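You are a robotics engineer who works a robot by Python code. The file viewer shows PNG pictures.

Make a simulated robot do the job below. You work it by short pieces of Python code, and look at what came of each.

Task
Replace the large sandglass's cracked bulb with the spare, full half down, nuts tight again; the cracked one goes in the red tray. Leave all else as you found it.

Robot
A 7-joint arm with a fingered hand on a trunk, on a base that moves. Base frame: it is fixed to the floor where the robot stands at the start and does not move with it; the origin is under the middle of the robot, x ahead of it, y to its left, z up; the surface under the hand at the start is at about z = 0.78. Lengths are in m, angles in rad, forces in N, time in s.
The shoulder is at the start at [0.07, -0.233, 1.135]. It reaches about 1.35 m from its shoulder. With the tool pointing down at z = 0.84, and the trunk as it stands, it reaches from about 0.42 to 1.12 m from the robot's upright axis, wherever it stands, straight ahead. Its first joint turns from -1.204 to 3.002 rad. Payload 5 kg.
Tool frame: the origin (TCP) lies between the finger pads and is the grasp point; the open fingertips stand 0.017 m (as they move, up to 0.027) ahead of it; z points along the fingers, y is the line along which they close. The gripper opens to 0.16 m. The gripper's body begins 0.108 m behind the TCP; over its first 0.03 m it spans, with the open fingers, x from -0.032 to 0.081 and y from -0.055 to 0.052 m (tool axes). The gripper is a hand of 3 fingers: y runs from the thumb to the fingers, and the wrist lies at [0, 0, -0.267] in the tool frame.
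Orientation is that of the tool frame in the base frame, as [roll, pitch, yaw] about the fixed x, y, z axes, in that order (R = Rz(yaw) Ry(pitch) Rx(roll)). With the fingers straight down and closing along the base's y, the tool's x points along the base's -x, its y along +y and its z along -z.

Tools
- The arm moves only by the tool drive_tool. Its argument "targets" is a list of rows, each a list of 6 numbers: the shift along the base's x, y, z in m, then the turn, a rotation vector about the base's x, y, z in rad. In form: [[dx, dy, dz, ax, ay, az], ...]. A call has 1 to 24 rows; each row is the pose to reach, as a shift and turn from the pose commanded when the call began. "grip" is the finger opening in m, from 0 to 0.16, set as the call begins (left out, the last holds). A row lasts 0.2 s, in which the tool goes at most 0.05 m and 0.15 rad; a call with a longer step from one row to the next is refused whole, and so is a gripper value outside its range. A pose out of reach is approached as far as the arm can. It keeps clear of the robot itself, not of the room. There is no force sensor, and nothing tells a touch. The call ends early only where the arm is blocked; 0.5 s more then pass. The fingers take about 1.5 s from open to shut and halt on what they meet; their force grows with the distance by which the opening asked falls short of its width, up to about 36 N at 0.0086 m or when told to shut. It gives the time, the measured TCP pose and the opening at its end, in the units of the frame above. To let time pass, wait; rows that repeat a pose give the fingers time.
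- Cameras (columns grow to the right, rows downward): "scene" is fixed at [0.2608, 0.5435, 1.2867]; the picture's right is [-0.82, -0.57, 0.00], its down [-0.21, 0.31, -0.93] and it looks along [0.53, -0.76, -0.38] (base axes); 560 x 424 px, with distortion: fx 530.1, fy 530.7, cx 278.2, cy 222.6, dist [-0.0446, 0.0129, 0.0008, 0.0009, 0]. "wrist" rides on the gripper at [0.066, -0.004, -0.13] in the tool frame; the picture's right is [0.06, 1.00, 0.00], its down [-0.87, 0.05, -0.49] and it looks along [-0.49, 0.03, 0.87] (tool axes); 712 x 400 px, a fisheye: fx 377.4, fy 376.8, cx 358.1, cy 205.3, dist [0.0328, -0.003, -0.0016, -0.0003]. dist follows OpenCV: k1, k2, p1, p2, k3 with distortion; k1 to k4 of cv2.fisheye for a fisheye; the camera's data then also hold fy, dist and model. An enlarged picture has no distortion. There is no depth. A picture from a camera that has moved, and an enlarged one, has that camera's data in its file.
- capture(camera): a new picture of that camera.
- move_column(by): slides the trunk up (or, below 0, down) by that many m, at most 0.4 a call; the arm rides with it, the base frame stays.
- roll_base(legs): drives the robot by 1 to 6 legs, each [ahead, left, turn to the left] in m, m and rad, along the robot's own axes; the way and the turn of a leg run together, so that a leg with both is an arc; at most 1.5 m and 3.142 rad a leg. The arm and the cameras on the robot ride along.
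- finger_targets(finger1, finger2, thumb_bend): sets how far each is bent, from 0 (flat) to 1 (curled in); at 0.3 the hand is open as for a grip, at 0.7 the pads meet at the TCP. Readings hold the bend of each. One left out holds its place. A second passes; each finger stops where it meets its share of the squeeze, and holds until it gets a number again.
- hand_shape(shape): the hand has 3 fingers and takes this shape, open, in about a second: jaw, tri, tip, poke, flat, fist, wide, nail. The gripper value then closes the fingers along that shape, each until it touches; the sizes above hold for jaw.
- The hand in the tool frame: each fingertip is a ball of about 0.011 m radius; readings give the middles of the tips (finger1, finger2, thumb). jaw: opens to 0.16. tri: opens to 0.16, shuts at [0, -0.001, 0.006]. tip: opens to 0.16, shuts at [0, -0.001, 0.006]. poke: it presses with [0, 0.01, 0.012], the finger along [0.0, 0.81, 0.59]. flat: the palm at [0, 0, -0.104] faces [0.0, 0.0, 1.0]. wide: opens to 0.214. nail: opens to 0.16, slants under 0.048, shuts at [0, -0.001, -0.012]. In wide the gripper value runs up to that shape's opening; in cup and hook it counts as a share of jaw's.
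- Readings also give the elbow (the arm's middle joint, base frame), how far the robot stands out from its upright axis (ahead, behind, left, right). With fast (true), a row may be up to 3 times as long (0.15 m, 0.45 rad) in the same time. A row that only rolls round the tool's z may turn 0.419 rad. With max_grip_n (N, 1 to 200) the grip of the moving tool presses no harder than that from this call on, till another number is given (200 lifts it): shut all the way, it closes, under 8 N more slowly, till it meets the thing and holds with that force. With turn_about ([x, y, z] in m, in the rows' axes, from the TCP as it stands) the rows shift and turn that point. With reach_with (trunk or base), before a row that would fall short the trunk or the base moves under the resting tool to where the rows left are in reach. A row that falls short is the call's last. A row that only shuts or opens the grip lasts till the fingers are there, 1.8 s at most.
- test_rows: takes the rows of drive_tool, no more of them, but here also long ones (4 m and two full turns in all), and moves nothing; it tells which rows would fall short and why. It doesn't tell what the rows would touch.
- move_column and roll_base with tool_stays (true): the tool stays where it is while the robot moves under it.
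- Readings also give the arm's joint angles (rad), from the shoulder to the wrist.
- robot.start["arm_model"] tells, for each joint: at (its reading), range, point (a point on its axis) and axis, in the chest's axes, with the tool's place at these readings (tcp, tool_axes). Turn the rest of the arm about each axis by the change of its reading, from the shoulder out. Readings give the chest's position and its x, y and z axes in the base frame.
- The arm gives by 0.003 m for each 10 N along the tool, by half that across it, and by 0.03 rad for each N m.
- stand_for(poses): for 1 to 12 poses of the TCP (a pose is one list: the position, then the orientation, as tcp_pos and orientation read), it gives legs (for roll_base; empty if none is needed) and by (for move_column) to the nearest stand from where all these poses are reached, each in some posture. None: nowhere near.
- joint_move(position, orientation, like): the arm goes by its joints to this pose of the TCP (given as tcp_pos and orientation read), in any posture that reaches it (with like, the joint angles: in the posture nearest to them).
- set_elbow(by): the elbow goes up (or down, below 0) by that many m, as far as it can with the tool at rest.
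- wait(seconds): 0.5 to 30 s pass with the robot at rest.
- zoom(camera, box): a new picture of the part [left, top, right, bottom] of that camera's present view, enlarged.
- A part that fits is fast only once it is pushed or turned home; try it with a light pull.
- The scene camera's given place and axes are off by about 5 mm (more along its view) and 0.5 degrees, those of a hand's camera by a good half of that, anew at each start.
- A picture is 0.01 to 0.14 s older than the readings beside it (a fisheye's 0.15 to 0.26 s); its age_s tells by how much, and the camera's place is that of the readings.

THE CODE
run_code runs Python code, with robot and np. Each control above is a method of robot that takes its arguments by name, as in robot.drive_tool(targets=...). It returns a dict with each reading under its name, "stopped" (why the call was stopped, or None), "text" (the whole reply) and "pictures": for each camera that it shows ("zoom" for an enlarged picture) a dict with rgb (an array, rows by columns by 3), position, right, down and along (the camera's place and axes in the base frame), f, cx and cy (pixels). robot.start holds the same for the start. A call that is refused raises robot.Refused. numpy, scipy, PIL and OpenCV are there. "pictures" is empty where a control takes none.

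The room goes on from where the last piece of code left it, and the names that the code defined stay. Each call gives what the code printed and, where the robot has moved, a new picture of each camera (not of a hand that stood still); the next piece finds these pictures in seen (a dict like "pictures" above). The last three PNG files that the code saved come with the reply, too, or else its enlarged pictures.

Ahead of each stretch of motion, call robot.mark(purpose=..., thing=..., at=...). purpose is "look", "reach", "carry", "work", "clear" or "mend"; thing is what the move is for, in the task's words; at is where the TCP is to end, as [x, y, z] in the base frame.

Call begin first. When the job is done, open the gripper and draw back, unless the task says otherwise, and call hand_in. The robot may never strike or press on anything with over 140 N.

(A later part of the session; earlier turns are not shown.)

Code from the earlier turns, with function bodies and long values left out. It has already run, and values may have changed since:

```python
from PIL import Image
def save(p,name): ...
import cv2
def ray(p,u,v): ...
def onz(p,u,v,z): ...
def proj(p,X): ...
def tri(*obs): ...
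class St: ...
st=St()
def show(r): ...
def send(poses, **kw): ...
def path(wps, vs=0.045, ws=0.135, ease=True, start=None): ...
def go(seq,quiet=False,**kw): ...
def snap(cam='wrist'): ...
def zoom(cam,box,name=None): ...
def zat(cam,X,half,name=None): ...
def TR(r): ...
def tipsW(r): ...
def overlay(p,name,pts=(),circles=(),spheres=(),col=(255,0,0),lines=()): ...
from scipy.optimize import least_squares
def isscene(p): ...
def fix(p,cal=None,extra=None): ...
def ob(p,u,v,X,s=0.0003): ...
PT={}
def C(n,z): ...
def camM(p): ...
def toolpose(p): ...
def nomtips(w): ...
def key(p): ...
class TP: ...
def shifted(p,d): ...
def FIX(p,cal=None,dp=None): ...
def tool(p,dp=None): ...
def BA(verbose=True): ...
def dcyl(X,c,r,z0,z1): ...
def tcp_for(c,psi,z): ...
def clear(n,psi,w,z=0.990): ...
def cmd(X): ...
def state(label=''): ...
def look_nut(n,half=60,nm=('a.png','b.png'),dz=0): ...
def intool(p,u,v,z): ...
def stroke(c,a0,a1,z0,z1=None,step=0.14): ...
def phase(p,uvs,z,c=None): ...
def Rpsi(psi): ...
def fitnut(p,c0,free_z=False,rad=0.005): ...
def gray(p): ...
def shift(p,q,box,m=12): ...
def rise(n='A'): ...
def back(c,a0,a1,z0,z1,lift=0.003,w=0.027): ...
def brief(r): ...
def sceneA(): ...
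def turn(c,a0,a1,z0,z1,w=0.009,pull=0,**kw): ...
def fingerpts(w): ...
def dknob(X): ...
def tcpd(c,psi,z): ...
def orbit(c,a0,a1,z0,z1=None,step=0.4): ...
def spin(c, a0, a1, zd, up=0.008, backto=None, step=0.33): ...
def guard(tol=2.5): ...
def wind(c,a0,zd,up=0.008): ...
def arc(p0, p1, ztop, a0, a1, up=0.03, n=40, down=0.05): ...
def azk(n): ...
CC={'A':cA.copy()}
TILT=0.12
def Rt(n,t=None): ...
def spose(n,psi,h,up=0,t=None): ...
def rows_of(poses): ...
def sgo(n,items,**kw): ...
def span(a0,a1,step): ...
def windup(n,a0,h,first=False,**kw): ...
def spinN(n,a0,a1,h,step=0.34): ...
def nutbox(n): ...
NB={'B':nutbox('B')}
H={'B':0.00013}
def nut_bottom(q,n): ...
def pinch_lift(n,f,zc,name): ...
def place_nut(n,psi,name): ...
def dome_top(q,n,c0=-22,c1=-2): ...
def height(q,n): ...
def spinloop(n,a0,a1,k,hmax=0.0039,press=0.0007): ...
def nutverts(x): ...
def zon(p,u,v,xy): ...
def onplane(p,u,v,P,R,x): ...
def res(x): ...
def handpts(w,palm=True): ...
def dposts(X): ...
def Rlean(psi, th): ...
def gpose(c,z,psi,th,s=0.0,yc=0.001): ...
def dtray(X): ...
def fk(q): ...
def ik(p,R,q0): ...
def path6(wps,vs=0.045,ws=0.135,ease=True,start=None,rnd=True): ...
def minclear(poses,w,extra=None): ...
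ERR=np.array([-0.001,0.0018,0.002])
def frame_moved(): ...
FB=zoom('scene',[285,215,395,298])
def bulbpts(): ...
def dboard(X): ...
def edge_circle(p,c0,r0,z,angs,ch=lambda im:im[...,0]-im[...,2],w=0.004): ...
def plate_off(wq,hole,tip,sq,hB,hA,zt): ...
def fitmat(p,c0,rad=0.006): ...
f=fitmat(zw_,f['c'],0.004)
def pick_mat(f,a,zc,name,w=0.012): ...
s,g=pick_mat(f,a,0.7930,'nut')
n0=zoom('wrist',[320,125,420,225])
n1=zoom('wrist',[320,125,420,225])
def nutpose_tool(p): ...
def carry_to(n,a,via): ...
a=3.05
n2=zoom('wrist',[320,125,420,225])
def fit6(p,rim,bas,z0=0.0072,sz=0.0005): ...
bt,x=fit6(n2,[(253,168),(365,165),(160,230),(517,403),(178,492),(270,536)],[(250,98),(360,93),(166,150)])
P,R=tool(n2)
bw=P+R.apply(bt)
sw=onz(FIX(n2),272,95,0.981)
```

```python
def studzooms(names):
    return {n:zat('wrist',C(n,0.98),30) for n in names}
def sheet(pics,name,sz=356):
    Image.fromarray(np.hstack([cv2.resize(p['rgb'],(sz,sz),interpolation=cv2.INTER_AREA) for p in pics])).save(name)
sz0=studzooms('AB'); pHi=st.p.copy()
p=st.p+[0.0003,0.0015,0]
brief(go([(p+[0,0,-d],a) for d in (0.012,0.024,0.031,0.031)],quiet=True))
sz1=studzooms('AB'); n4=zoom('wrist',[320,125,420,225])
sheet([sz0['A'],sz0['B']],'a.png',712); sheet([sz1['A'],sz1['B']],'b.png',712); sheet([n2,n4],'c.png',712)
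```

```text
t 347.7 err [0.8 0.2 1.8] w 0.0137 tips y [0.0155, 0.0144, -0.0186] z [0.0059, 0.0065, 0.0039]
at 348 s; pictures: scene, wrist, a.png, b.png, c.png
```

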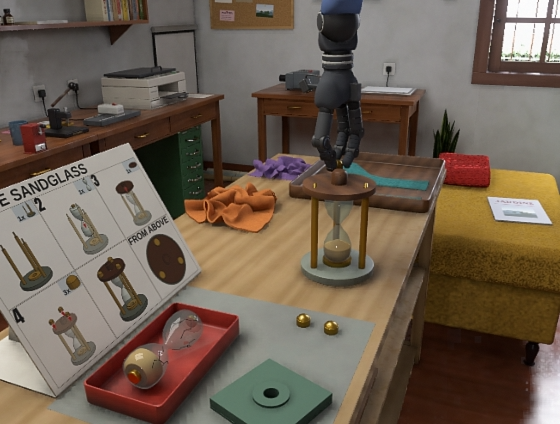

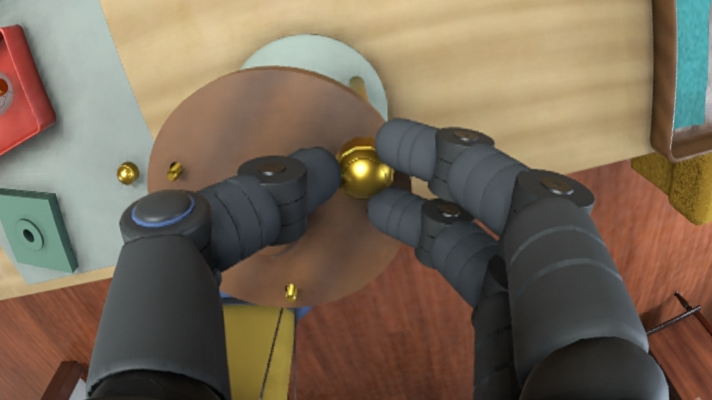

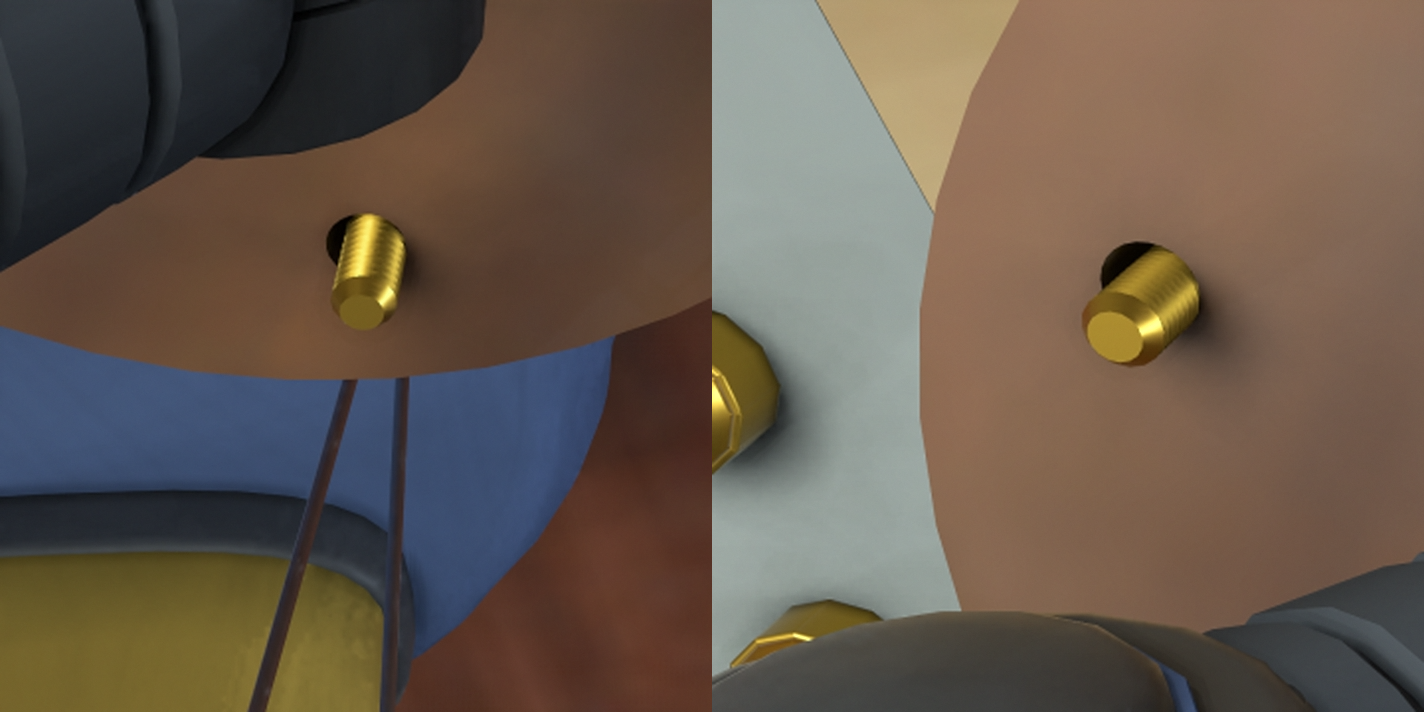

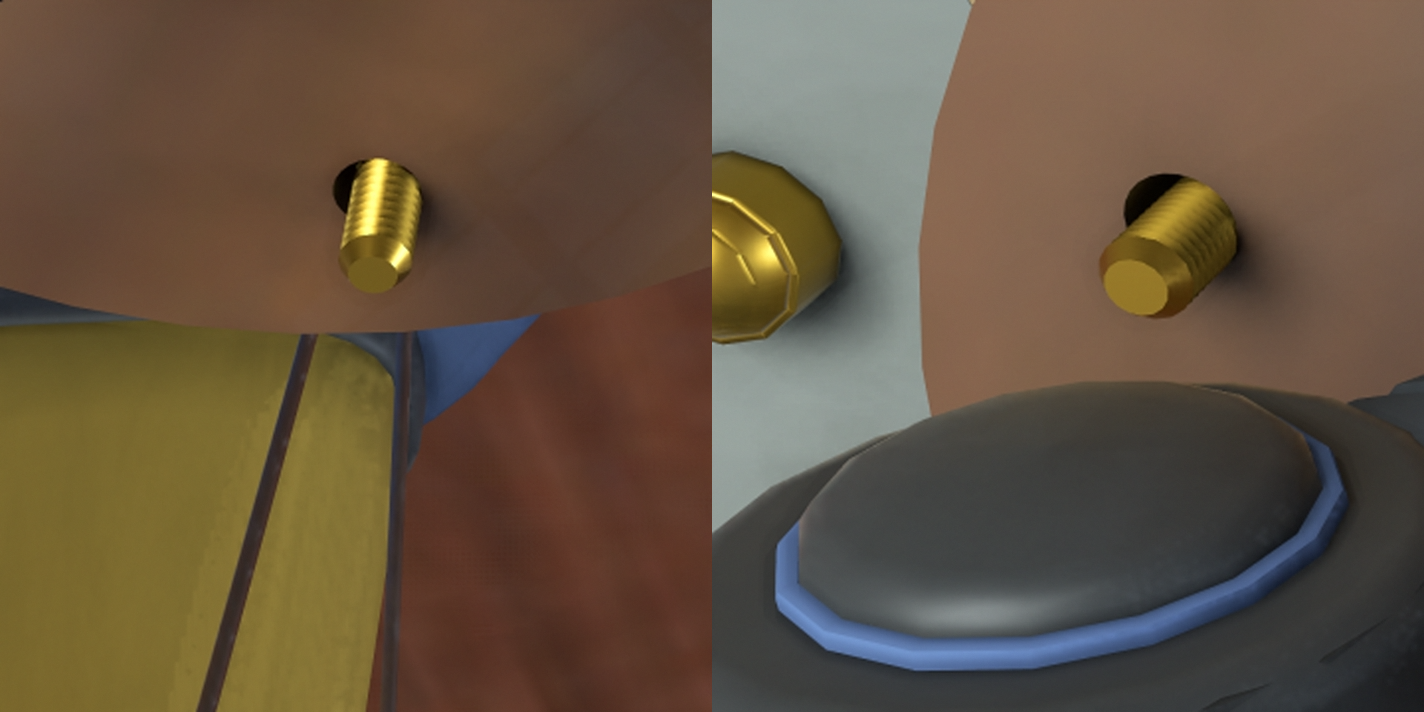

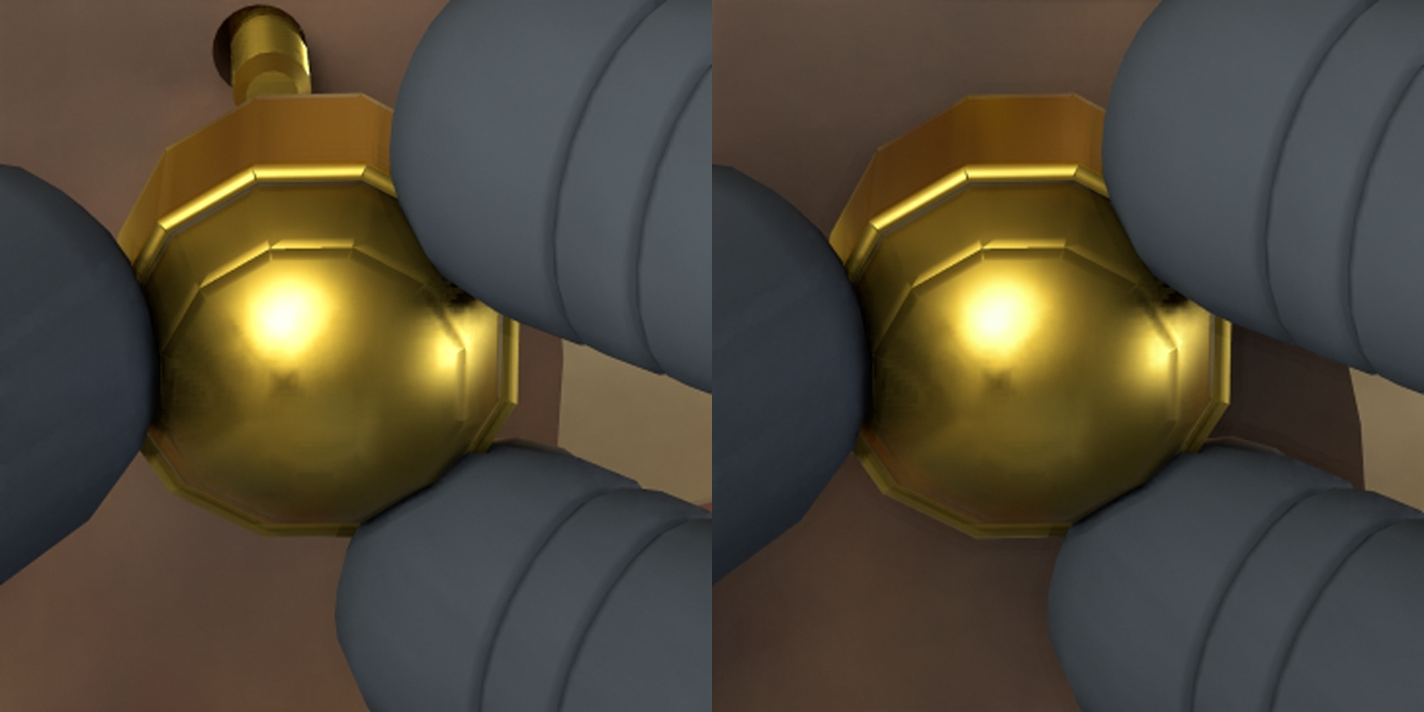

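```python
def solve_cam(obs,pts):
    # translation correction of the camera pose so that rays hit known points
    def res(d):
        out=[]
        for (p,u,v),X in zip(obs,pts):
            o,dd=ray(FIX(p),u,v); o=o+d; out.append((X-o)-dd*((X-o)@dd))
        return np.r_[np.concatenate(out)/0.0002,d/0.001]
    s=least_squares(res,np.zeros(3),x_scale=0.001); return s.x,np.abs(s.fun[:-3]).max()*0.2
T0={'A':onz(FIX(sz0['A']),362,312,0.981),'B':onz(FIX(sz0['B']),403,336,0.981),'C':sw}
print(T0,[np.linalg.norm(T0[a_]-T0[b_]) for a_,b_ in ('AB','BC','CA')])
d,e=solve_cam([(sz1['A'],373,274),(sz1['B'],424,287)],[T0['A'],T0['B']]); print(d*1000,e)
P,R=tool(n4); bw=P+d+R.apply(bt); print('stud-nut mm',(T0['C']-bw)*1000,' by readings',(T0['C']-(P+R.apply(bt)))*1000)
```

```text
{'A': array([ 0.673 , -0.3402,  0.981 ]), 'B': array([ 0.7546, -0.2895,  0.981 ]), 'C': array([ 0.7577, -0.3856,  0.981 ])} [np.float64(0.09608240640870808), np.float64(0.09612538928613425), np.float64(0.09612689567262821)]
[-2.0327  0.9315  1.4898] 0.07305247700397505
stud-nut mm [-1.2037 -1.4416 -4.9468]  by readings [-3.2364 -0.5102 -3.457 ]
at 348 s; pictures: none, as the robot has not moved
```

```python
def tri3(obs):
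    f=lambda z:{n:onz(FIX(p),u,v,z) for n,(p,u,v) in obs.items()}
    g=lambda z:np.mean([np.linalg.norm(f(z)[a_]-f(z)[b_]) for a_,b_ in ('AB','BC','CA')])-0.097
    z=least_squares(lambda z:g(z[0])*1000,[0.981],x_scale=0.001).x[0]; return f(z)
T0=tri3({'A':(sz0['A'],362,312),'B':(sz0['B'],403,336),'C':(n2,272,95)}); print(T0)
d,e=solve_cam([(sz1['A'],373,274),(sz1['B'],424,287)],[T0['A'],T0['B']]); print(d*1000,e)
bw=P+d+R.apply(bt); off=T0['C']-bw; print('stud-nut mm',off*1000)
p=st.p+np.r_[off[:2],0]
brief(go([(p,a),(p+[0,0,-0.002],a),(p+[0,0,-0.002],a)],quiet=True))
sz2=studzooms('AB'); n5=zoom('wrist',[320,125,420,225])
sheet([sz2['A'],sz2['B']],'a.png',712); sheet([n4,n5],'c.png',712)
```

```text
{'A': array([ 0.6716, -0.3398,  0.9793]), 'B': array([ 0.754 , -0.2886,  0.9793]), 'C': array([ 0.7571, -0.3856,  0.9793])}
[-1.99    0.9425  1.2744] 0.08228212472113222
stud-nut mm [-1.852  -1.4768 -6.4565]
  t 348.5 err [-0.5  0.4  2.6] w 0.0137 tips y [0.0155, 0.0144, -0.0186] z [0.0059, 0.0065, 0.0039]
at 349 s; pictures: scene, wrist, a.png, c.png
```

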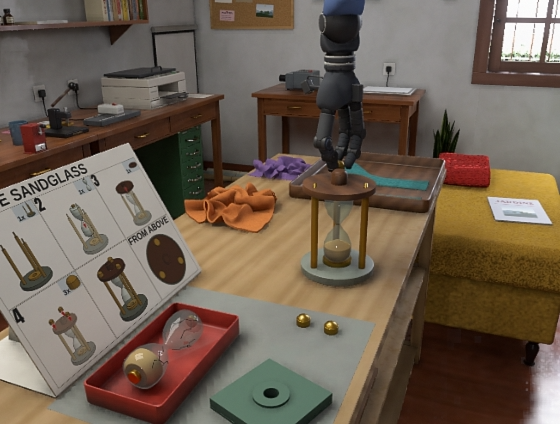

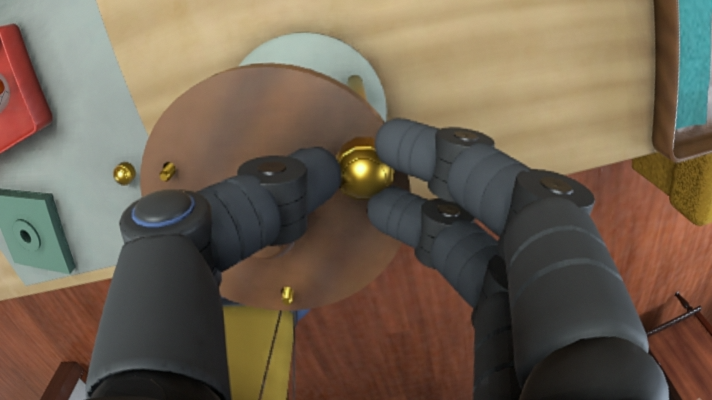

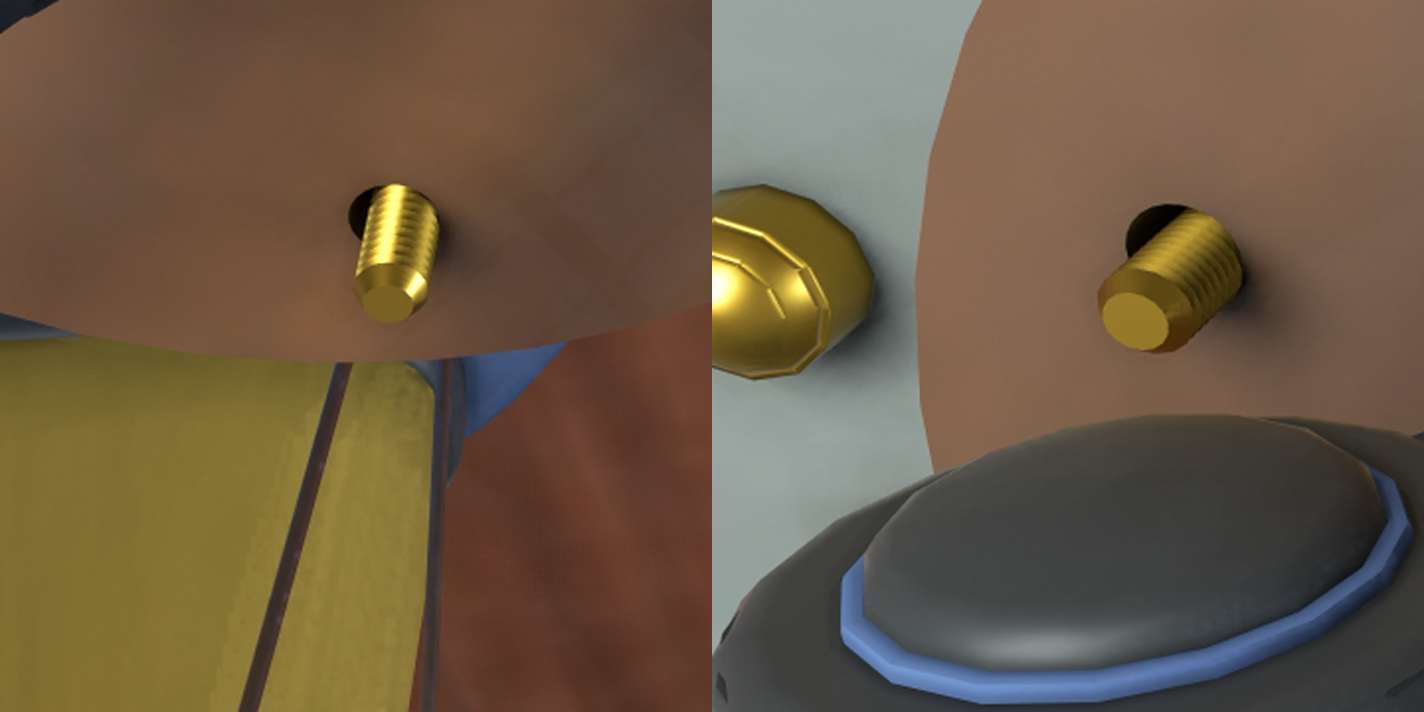

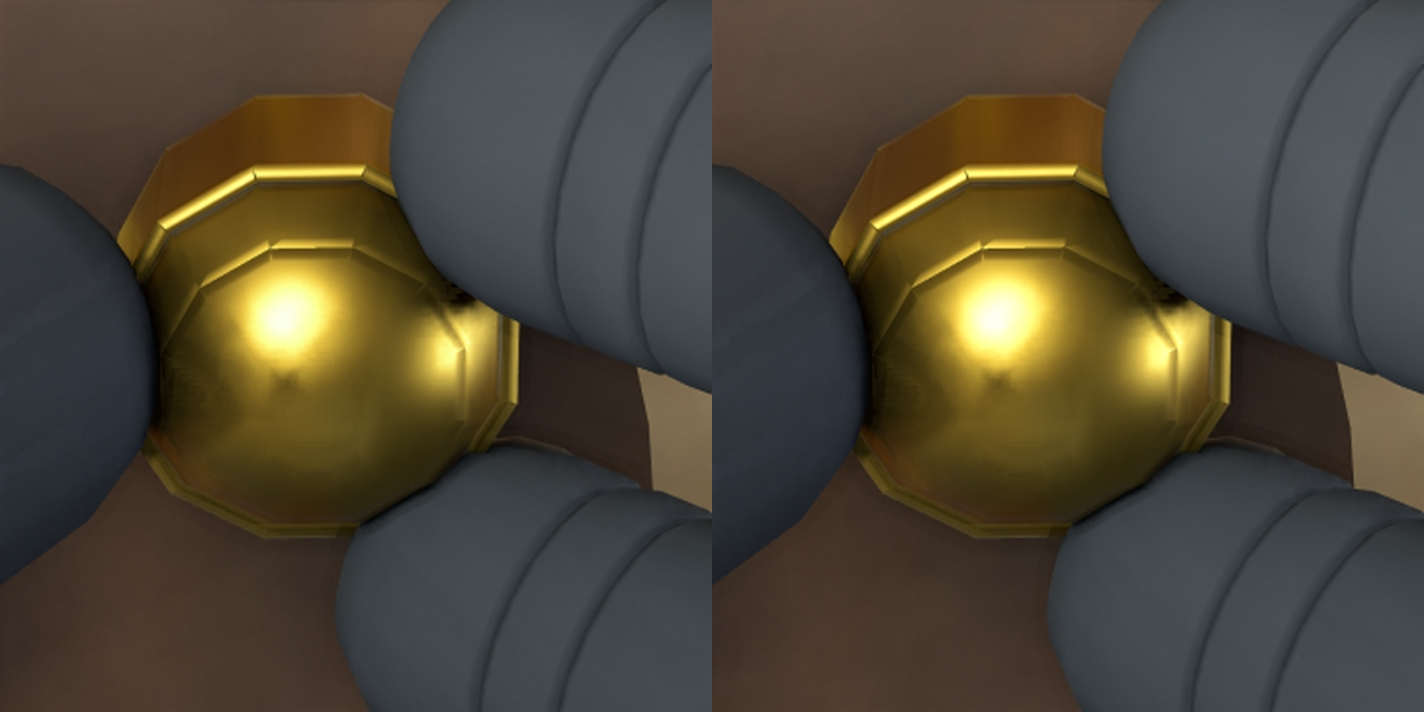

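```python
d,e=solve_cam([(sz2['A'],388,303),(sz2['B'],423,321)],[T0['A'],T0['B']]); P,R=tool(n5)
bw=P+d+R.apply(bt); off=T0['C']-bw; print('stud-nut mm',off*1000,e)
if np.hypot(*off[:2])<0.002:
    p=st.p+np.r_[off[:2]*0.8,0]; dz=off[2]-0.0050
    brief(go([(p+[0,0,dz*k],a) for k in (0.25,0.5,0.75,1,1)],quiet=True)); guard()
    n6=zoom('wrist',[320,125,420,225]); sheet([n5,n6],'c.png',712); q=zoom('scene',NB['C'],'b.png'); print(height(q,'C'),st.p)
```

```text
stud-nut mm [ 0.0735  0.0424 -2.0658] 0.1756597015837788
  t 349.6 err [-1.   1.9  1.9] w 0.0137 tips y [0.0155, 0.0137, -0.0196] z [0.0059, 0.0063, 0.0034] 
frame [0.   0.01 1.  ] 
0.00882 [ 0.7578 -0.386   0.9919]
at 350 s; pictures: scene, wrist, c.png, b.png
```

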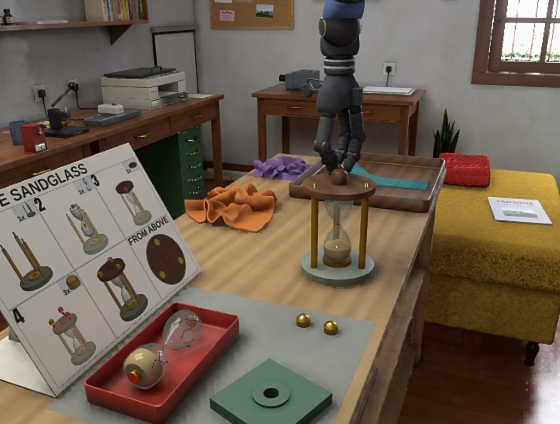

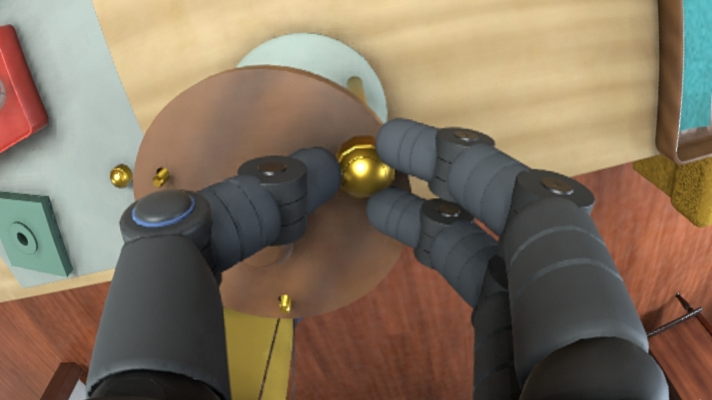

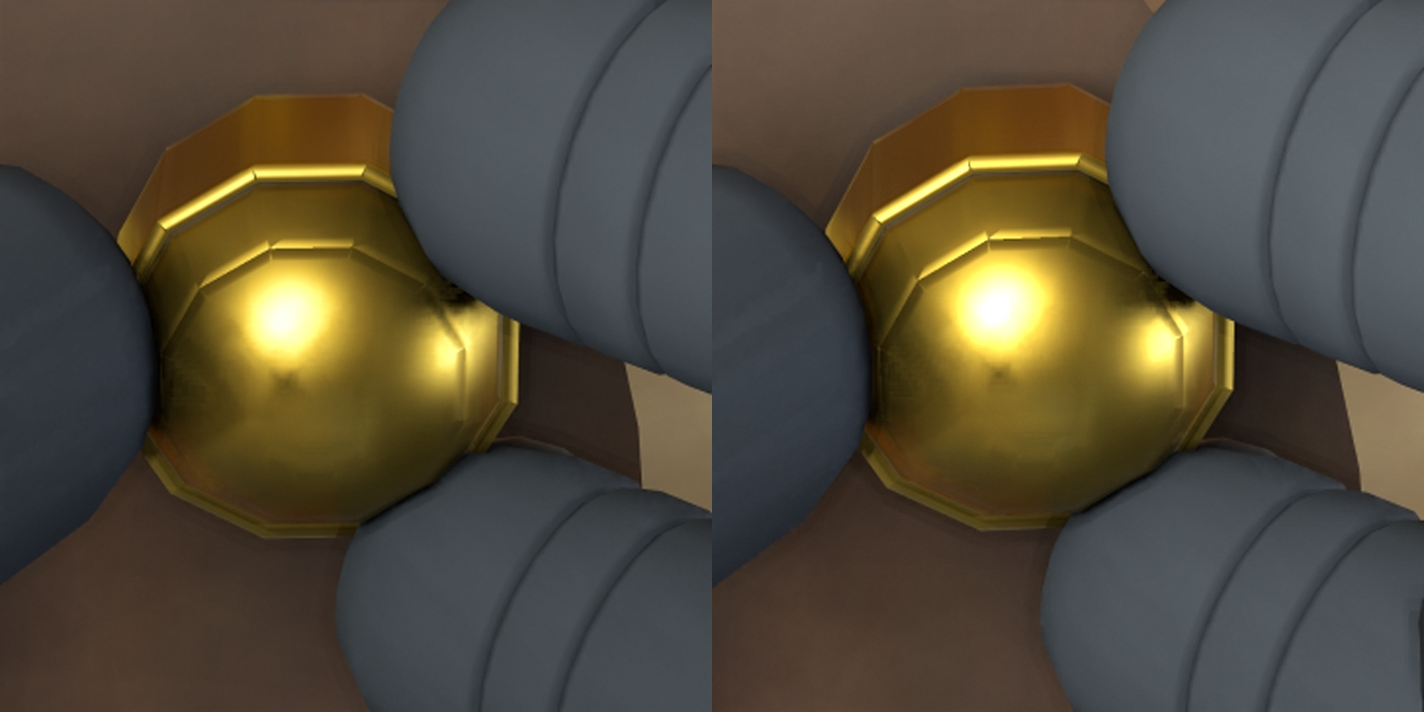

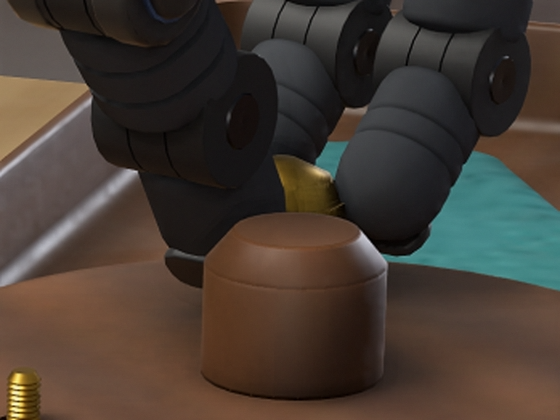

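```python
cn=st.p+st.R.apply([0.0005,0.0023,0.007]); print(cn,CC['C']); CC['C'][:2]=0.6*cn[:2]+0.4*CC['C'][:2]
robot.mark(purpose='work',thing='far nut (screw on)',at=[*map(float,PT['C'][:2]),0.995])
z0=st.p[2]
brief(go(stroke(CC['C'],a,1.9,z0-0.0006,z0-0.001),quiet=True)); ok=guard()
H['C']=0.0038
def to_dome(n,h,sg):
    a=st.psi
    r=send([(st.p.copy(),st.R),spose(n,a+0.03*sg,h,0.010,0.05)],fast=True,grip=0.024)
    r=send([spose(n,a+0.1*sg,h,0.009),spose(n,a+0.15*sg,h,0.006)],fast=True,grip=0.006); st.psi=a+0.15*sg; return r
if ok:
    brief(to_dome('C',H['C'],-1)); q=zoom('scene',NB['C'],'a.png'); print('h',height(q,'C'))
    zw_=zat('wrist',PT['C'],70,'b.png'); print(fitnut(zw_,C('C',0.9873),rad=0.004))
```

```text
[ 0.758  -0.3886  0.985 ] [ 0.7579 -0.3882  0.    ]
  t 351.9 err [0.3 2.6 3.5] w 0.0149 tips y [0.015, 0.0137, -0.0183] z [0.005, 0.0063, 0.0041] 
frame [0.01 0.01 1.  ] 
  t 355.0 err [-2.3  0.9  0.9] w 0.0074 tips y [0.0101, 0.0104, -0.0088] z [0.0038, 0.0035, 0.0013] 
h 0.00151
{'c': array([ 0.7552, -0.3889,  0.9873]), 'ph': 13.1, 'score': 0.08, 't': array([0.    , 0.0058, 0.017 ])}
at 355 s; pictures: scene, wrist, a.png, b.png
```

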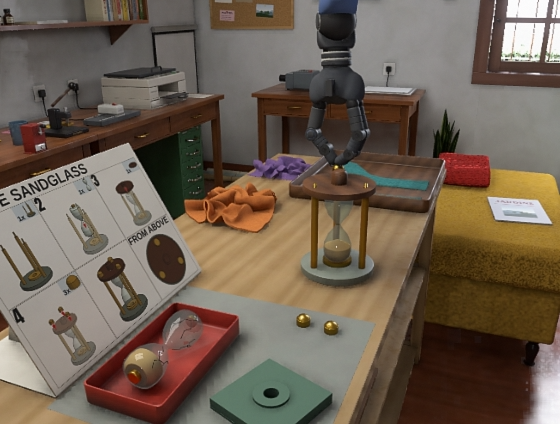

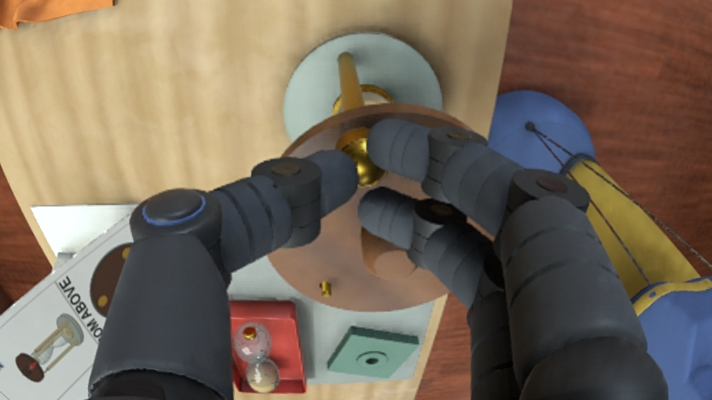

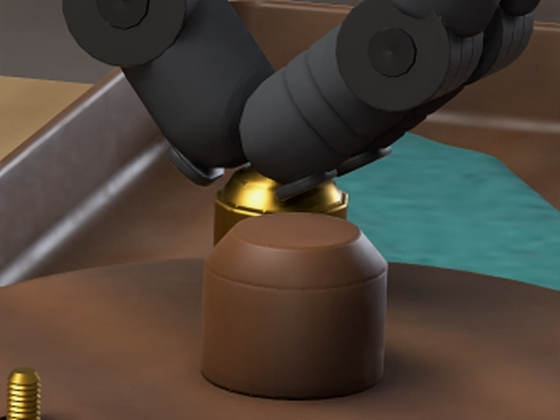

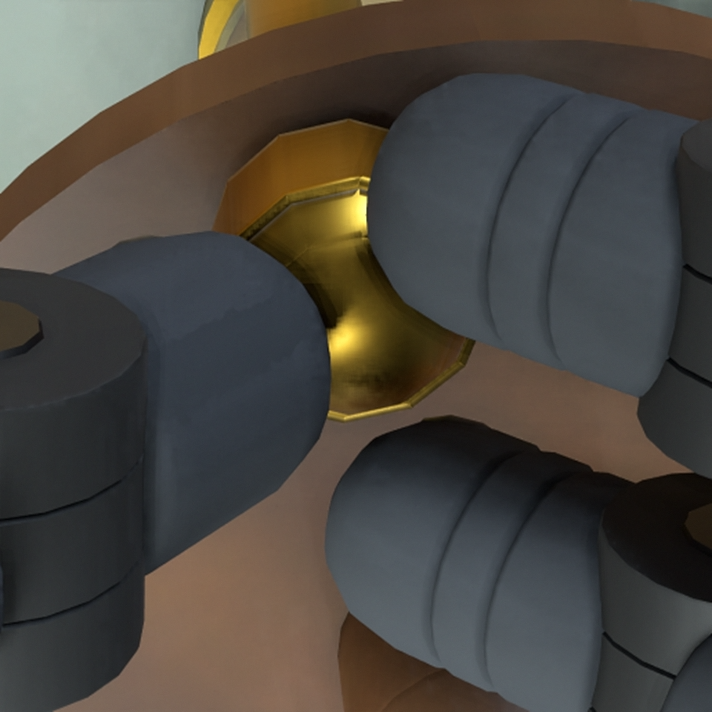

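```python
r=robot.wait(seconds=0.5); brief(r)
q=zoom('scene',NB['C'],'a.png'); zw_=zat('wrist',PT['C'],70,'b.png')
```

```text
t 355.5 err [-2.   0.8  0.5] w 0.0044 tips y [0.0118, 0.0132, -0.0149] z [0.006, 0.0066, 0.0047]
at 356 s; pictures: scene, wrist, a.png, b.png
```

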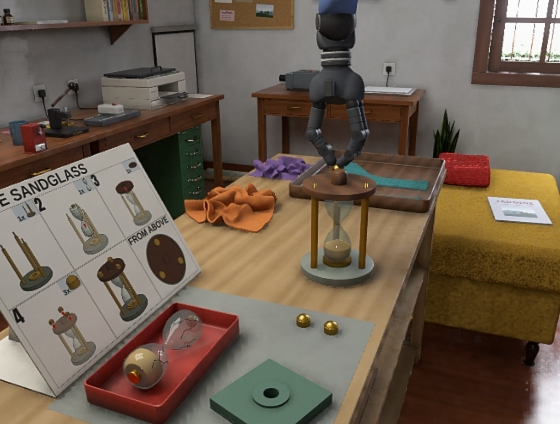

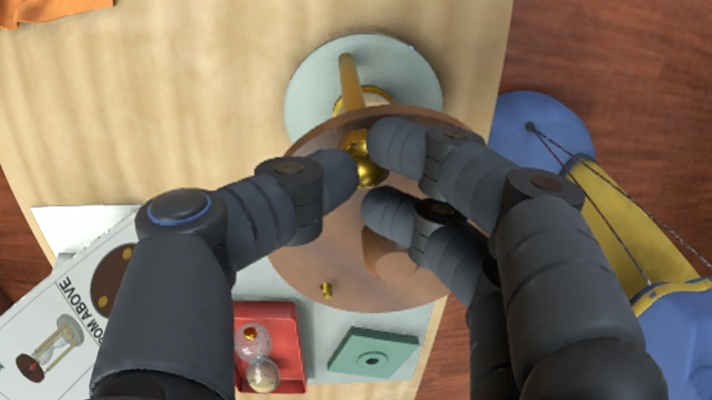

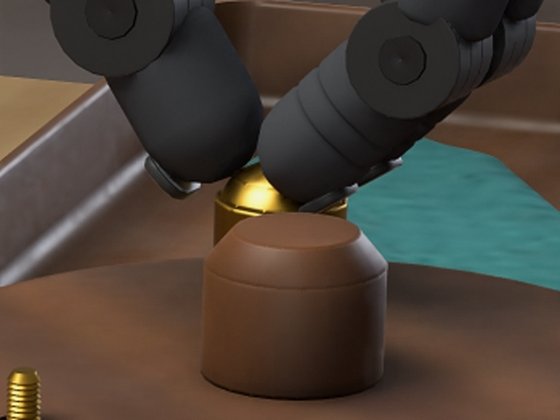

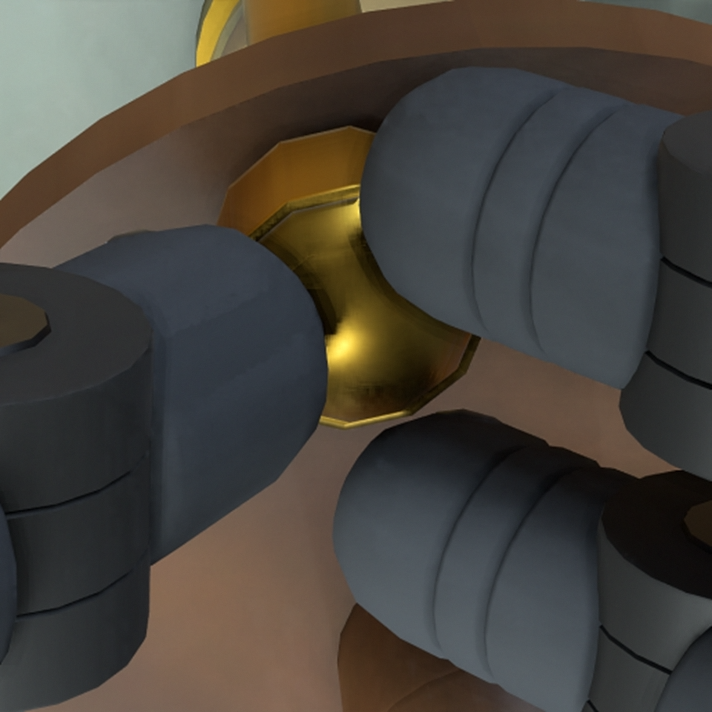

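```python
def screwloop(n,a0,a1,k,press=0.001,hmin=0.0005,first=None):
    for i in range(k):
        if not(first and i==0): windup(n,a0,H[n])
        s0=st.psi
        it=[(s0,H[n]-press,0.001),(s0-0.12,H[n]-press,0)]+[(x,H[n]-press+(x-s0)/6283*0.8,0) for x in span(s0-0.12,a1,0.34)]
        brief(sgo(n,it))
        if not guard(): return False
        sgo(n,[(a1+0.03,H[n]-0.0007,0.008)])
        q=zoom('scene',NB[n],'a.png'); h=height(q,n); d=h-H[n]; print('h mm',round(h*1000,2),'step',round(d*1000,2))
        if abs(d)>0.0013: print('odd'); return False
        H[n]=h
        if d>-0.00025 or h<hmin: return True
    return True
screwloop('C',3.62,-2.0,1,first=True)
```

```text
t 358.6 err [0.1 1.7 3.5] w 0.0058 tips y [0.0118, 0.0146, -0.0149] z [0.006, 0.0065, 0.0047] 
frame [0.01 0.01 1.  ] 
h mm 3.21 step -0.59
at 359 s; pictures: scene, wrist, a.png
```

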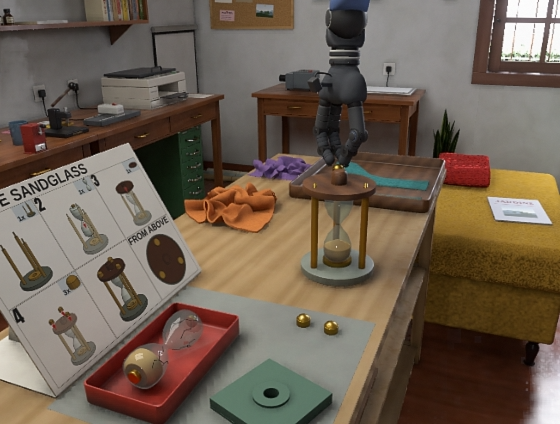

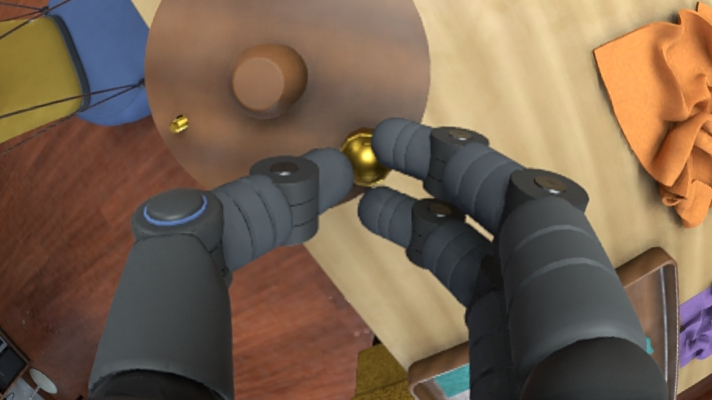

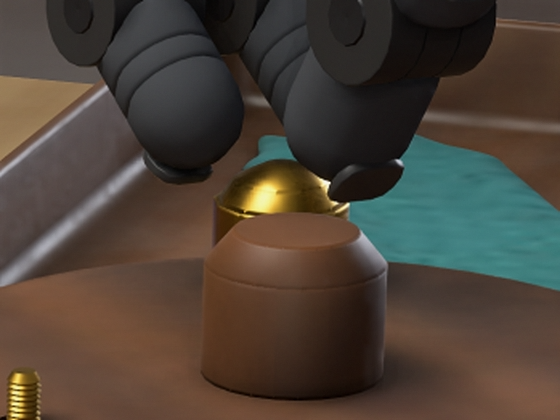

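```python
screwloop('C',3.62,-2.0,5,hmin=0.00015)
```

```text
t 367.5 err [-0.4  2.4  1.9] w 0.0076 tips y [0.0129, 0.0137, -0.0156] z [0.0059, 0.0059, 0.0047] 
frame [0.01 0.02 1.  ] 
h mm 2.43 step -0.78
  t 376.4 err [-0.1  0.5  3.8] w 0.0067 tips y [0.0127, 0.0138, -0.0133] z [0.0066, 0.0061, 0.0038] 
frame [ 0.03 -0.02  1.  ] 
h mm 1.57 step -0.86
  t 385.4 err [-0.2  1.4  0.9] w 0.0061 tips y [0.0129, 0.0134, -0.0147] z [0.0055, 0.0072, 0.005] 
frame [-0.02 -0.06  0.99] 
h mm 0.88 step -0.69
  t 394.5 err [-1.7  1.8  3.4] w 0.0068 tips y [0.0144, 0.0136, -0.0147] z [0.006, 0.0057, 0.005] 
frame [-0.01 -0.06  0.99] 
h mm 0.23 step -0.65
  t 403.3 err [-0.  -0.5  1.9] w 0.006 tips y [0.0135, 0.013, -0.015] z [0.0071, 0.0056, 0.0059] 
frame [-4.11 -1.64  0.98] MOVED
at 403 s; pictures: scene, wrist, a.png
```

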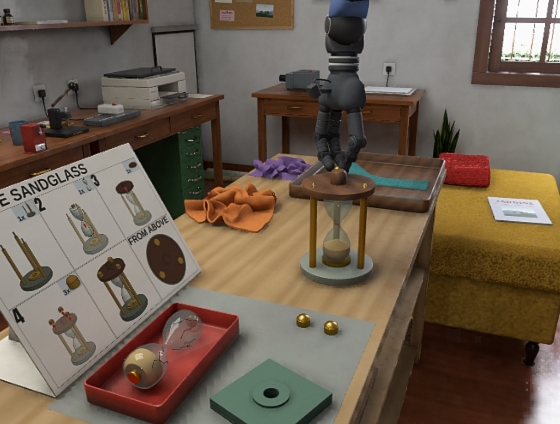

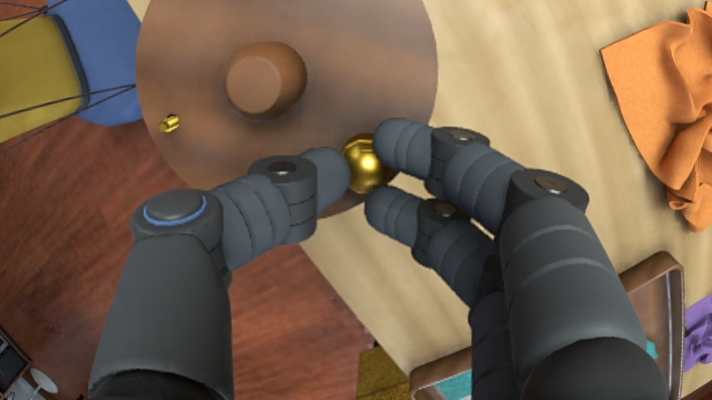

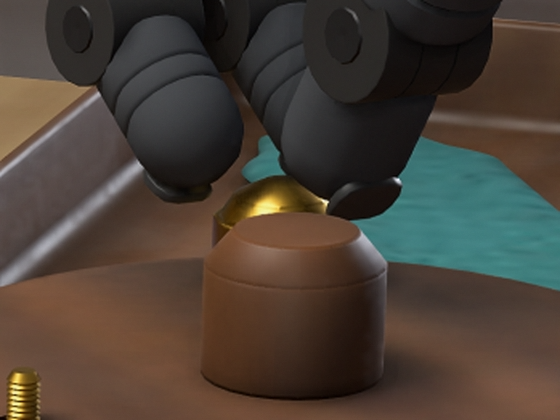

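```python
def rebase():
    global FB; FB=zoom('scene',[285,215,395,298])
def seat_for_tighten(n,a,zc=0.9872):
    a0=st.psi; h=0.0
    send([spose(n,a0+0.03*np.sign(a-a0),h,0.008)],fast=True); a0+=0.03*np.sign(a-a0)
    xs=span(a0,a,0.38); k=len(xs); ps=[]
    for i,x in enumerate(xs):
        fr=(i+1)/k; T=Rt(n,TILT*(1-fr)); ps.append((tcp_for(CC[n],x,1.006),T*Rpsi(x)))
    ps+=[(tcp_for(CC[n],a,z),Rpsi(a)) for z in (0.996,zc+0.002,zc+0.002)]
    r=send(ps,fast=True,grip=0.027); st.psi=a; brief(r); rebase()
    zz=zat('wrist',C(n,0.9836),70,'a.png'); f=fitnut(zz,C(n,0.9836),rad=0.005); print(f); return f
f=seat_for_tighten('C',-0.92)
q=zoom('scene',NB['C'],'b.png'); print('h',height(q,'C'))
```

```text
t 405.6 err [-1.9  1.2  1.4] w 0.0259 tips y [0.0239, 0.0238, -0.0253] z [0.0073, 0.0062, 0.0051] 
{'c': array([ 0.7565, -0.3869,  0.9836]), 'ph': 25.1, 'score': 0.45, 't': array([-0.0002,  0.003 ,  0.006 ])}
h -0.0001499999999999999
at 406 s; pictures: scene, wrist, a.png, b.png
```

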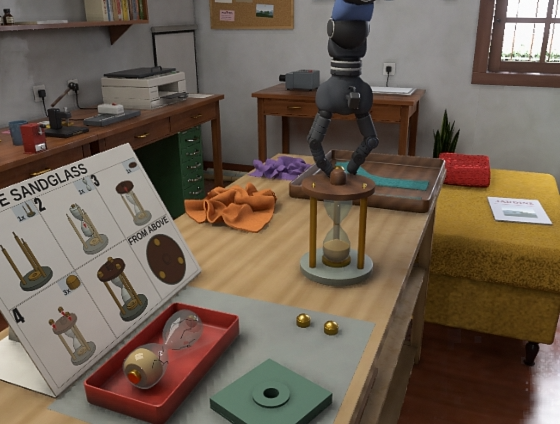

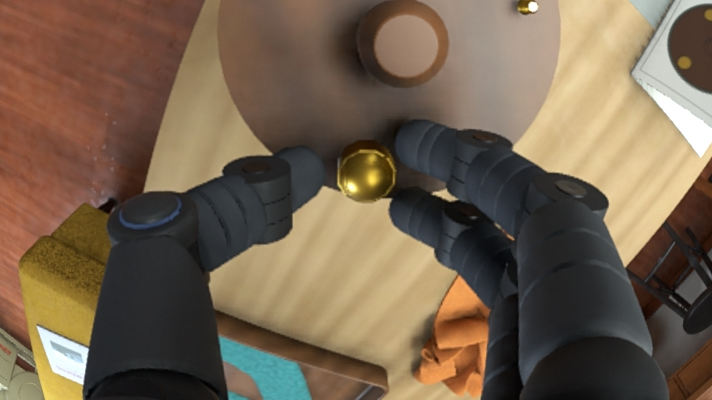

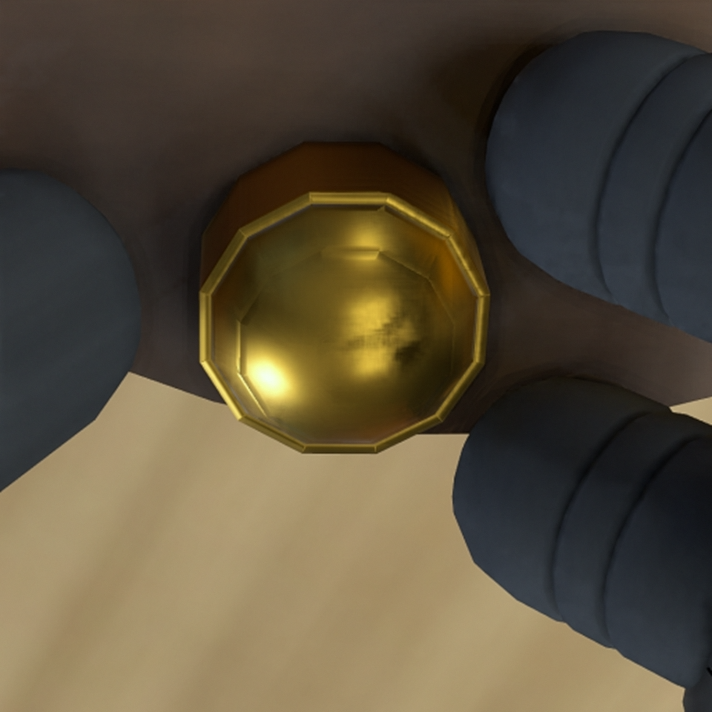

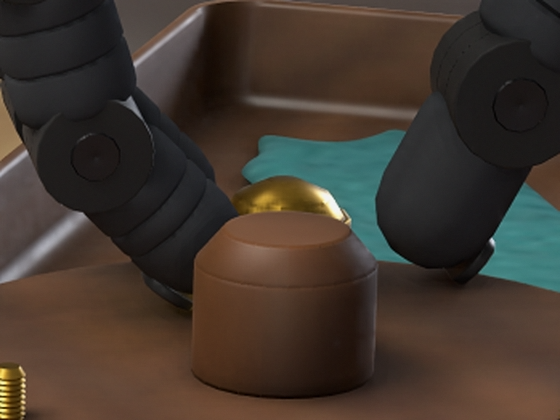

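```python
def frame_yaw():
    # azimuth of the frame from the feet of the two near posts (scene camera)
    q=zoom('scene',[285,215,395,298]); return shift(FB,q,(110,180,185,280),40),shift(FB,q,(355,180,425,285),40)
def tighten(n,f,steps,w=0.008,zc=0.9868,close=True):
    a=st.psi
    if close:
        cn=st.p+st.R.apply(f['t']); CC[n][:2]=0.7*cn[:2]+0.3*CC[n][:2]
        s=(tcp_for(CC[n],a,st.p[2]-0.0005),a); go([s,s],quiet=True,grip=w)
    for d in steps:
        seq=stroke(CC[n],st.psi,st.psi-d,zc,step=0.1); seq.append(seq[-1]); brief(go(seq,quiet=True))
        zz=zat('wrist',C(n,0.9836),70,'a.png'); g=fitnut(zz,f['c'],rad=0.003); fy=frame_yaw(); print('psi',round(np.degrees(st.psi),1),'nut',g['ph'],g['score'],g['t'],'posts',fy)
        if max(abs(fy[0][0]),abs(fy[1][0]),abs(fy[0][1]),abs(fy[1][1]))>5: print('frame follows'); break
robot.mark(purpose='work',thing='far nut (tighten)',at=[*map(float,PT['C'][:2]),0.99])
tighten('C',f,[0.2,0.2])
```

```text
t 407.9 err [-1.7  0.7  3.3] w 0.0134 tips y [0.0132, 0.0155, -0.0177] z [0.005, 0.0052, 0.0039] 
psi -64.2 nut 11.3 0.11 [0.0014 0.0028 0.0057] posts (array([-0.02,  0.01,  1.  ]), array([-0.01, -0.01,  1.  ]))
  t 408.7 err [-2.4  0.9  3.5] w 0.0134 tips y [0.0132, 0.0155, -0.0177] z [0.005, 0.0052, 0.0039] 
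psi -75.6 nut 3.1 0.1 [0.0007 0.0028 0.0067] posts (array([-0.02,  0.  ,  1.  ]), array([-0.02, -0.03,  1.  ]))
at 409 s; pictures: scene, wrist, a.png
```

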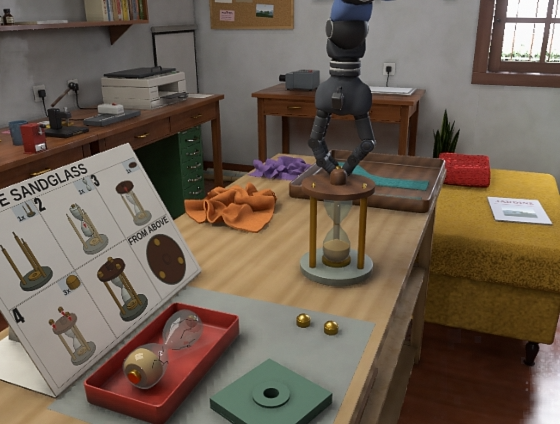

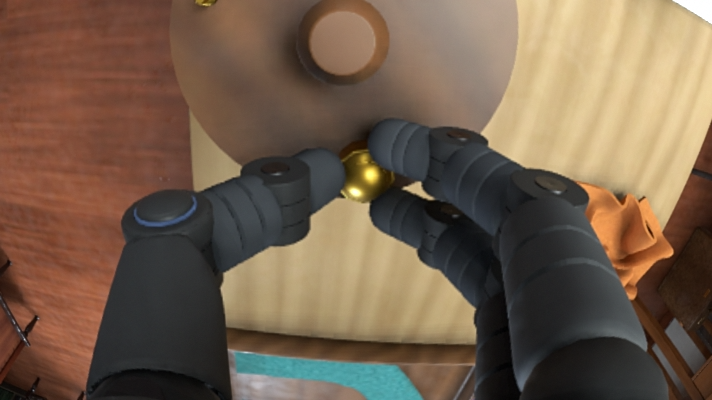

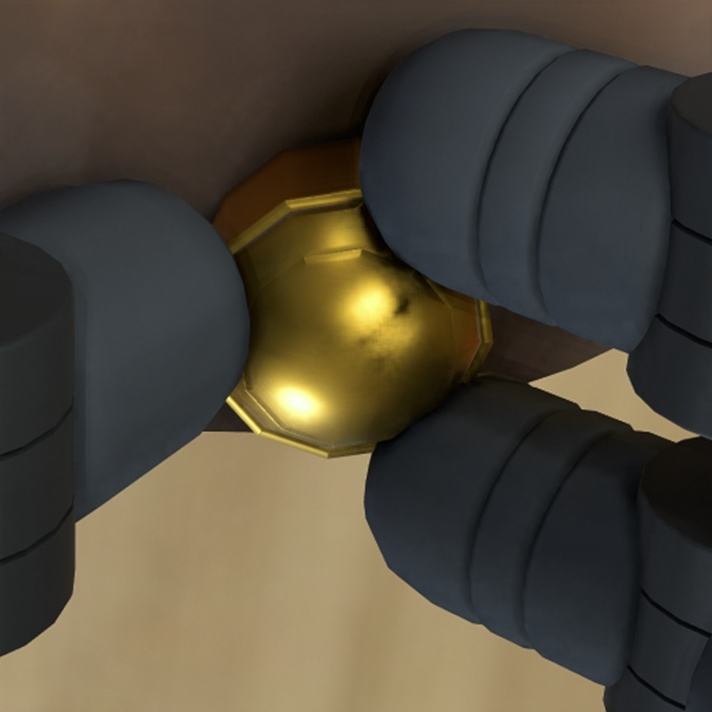

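```python
import inspect
robot.mark(purpose='work',thing='far nut',at=[float(x) for x in st.p])
tighten('C',f,[0.2,0.2],close=False)
```

```text
t 409.7 err [-1.4  1.3  4.6] w 0.0131 tips y [0.0113, 0.0149, -0.0184] z [0.0049, 0.0057, 0.0041] 
psi -87.1 nut 8.0 0.21 [-0.0004  0.0021  0.0078] posts (array([-0.04,  0.  ,  1.  ]), array([-0.03, -0.05,  1.  ]))
  t 410.8 err [-0.5  1.7  5. ] w 0.0132 tips y [0.0131, 0.0186, -0.0191] z [0.0058, 0.0061, 0.0046] 
psi -98.5 nut 7.3 0.28 [-0.0015  0.0019  0.0079] posts (array([-0.02,  0.  ,  1.  ]), array([-0.03, -0.02,  1.  ]))
at 411 s; pictures: scene, wrist, a.png
```

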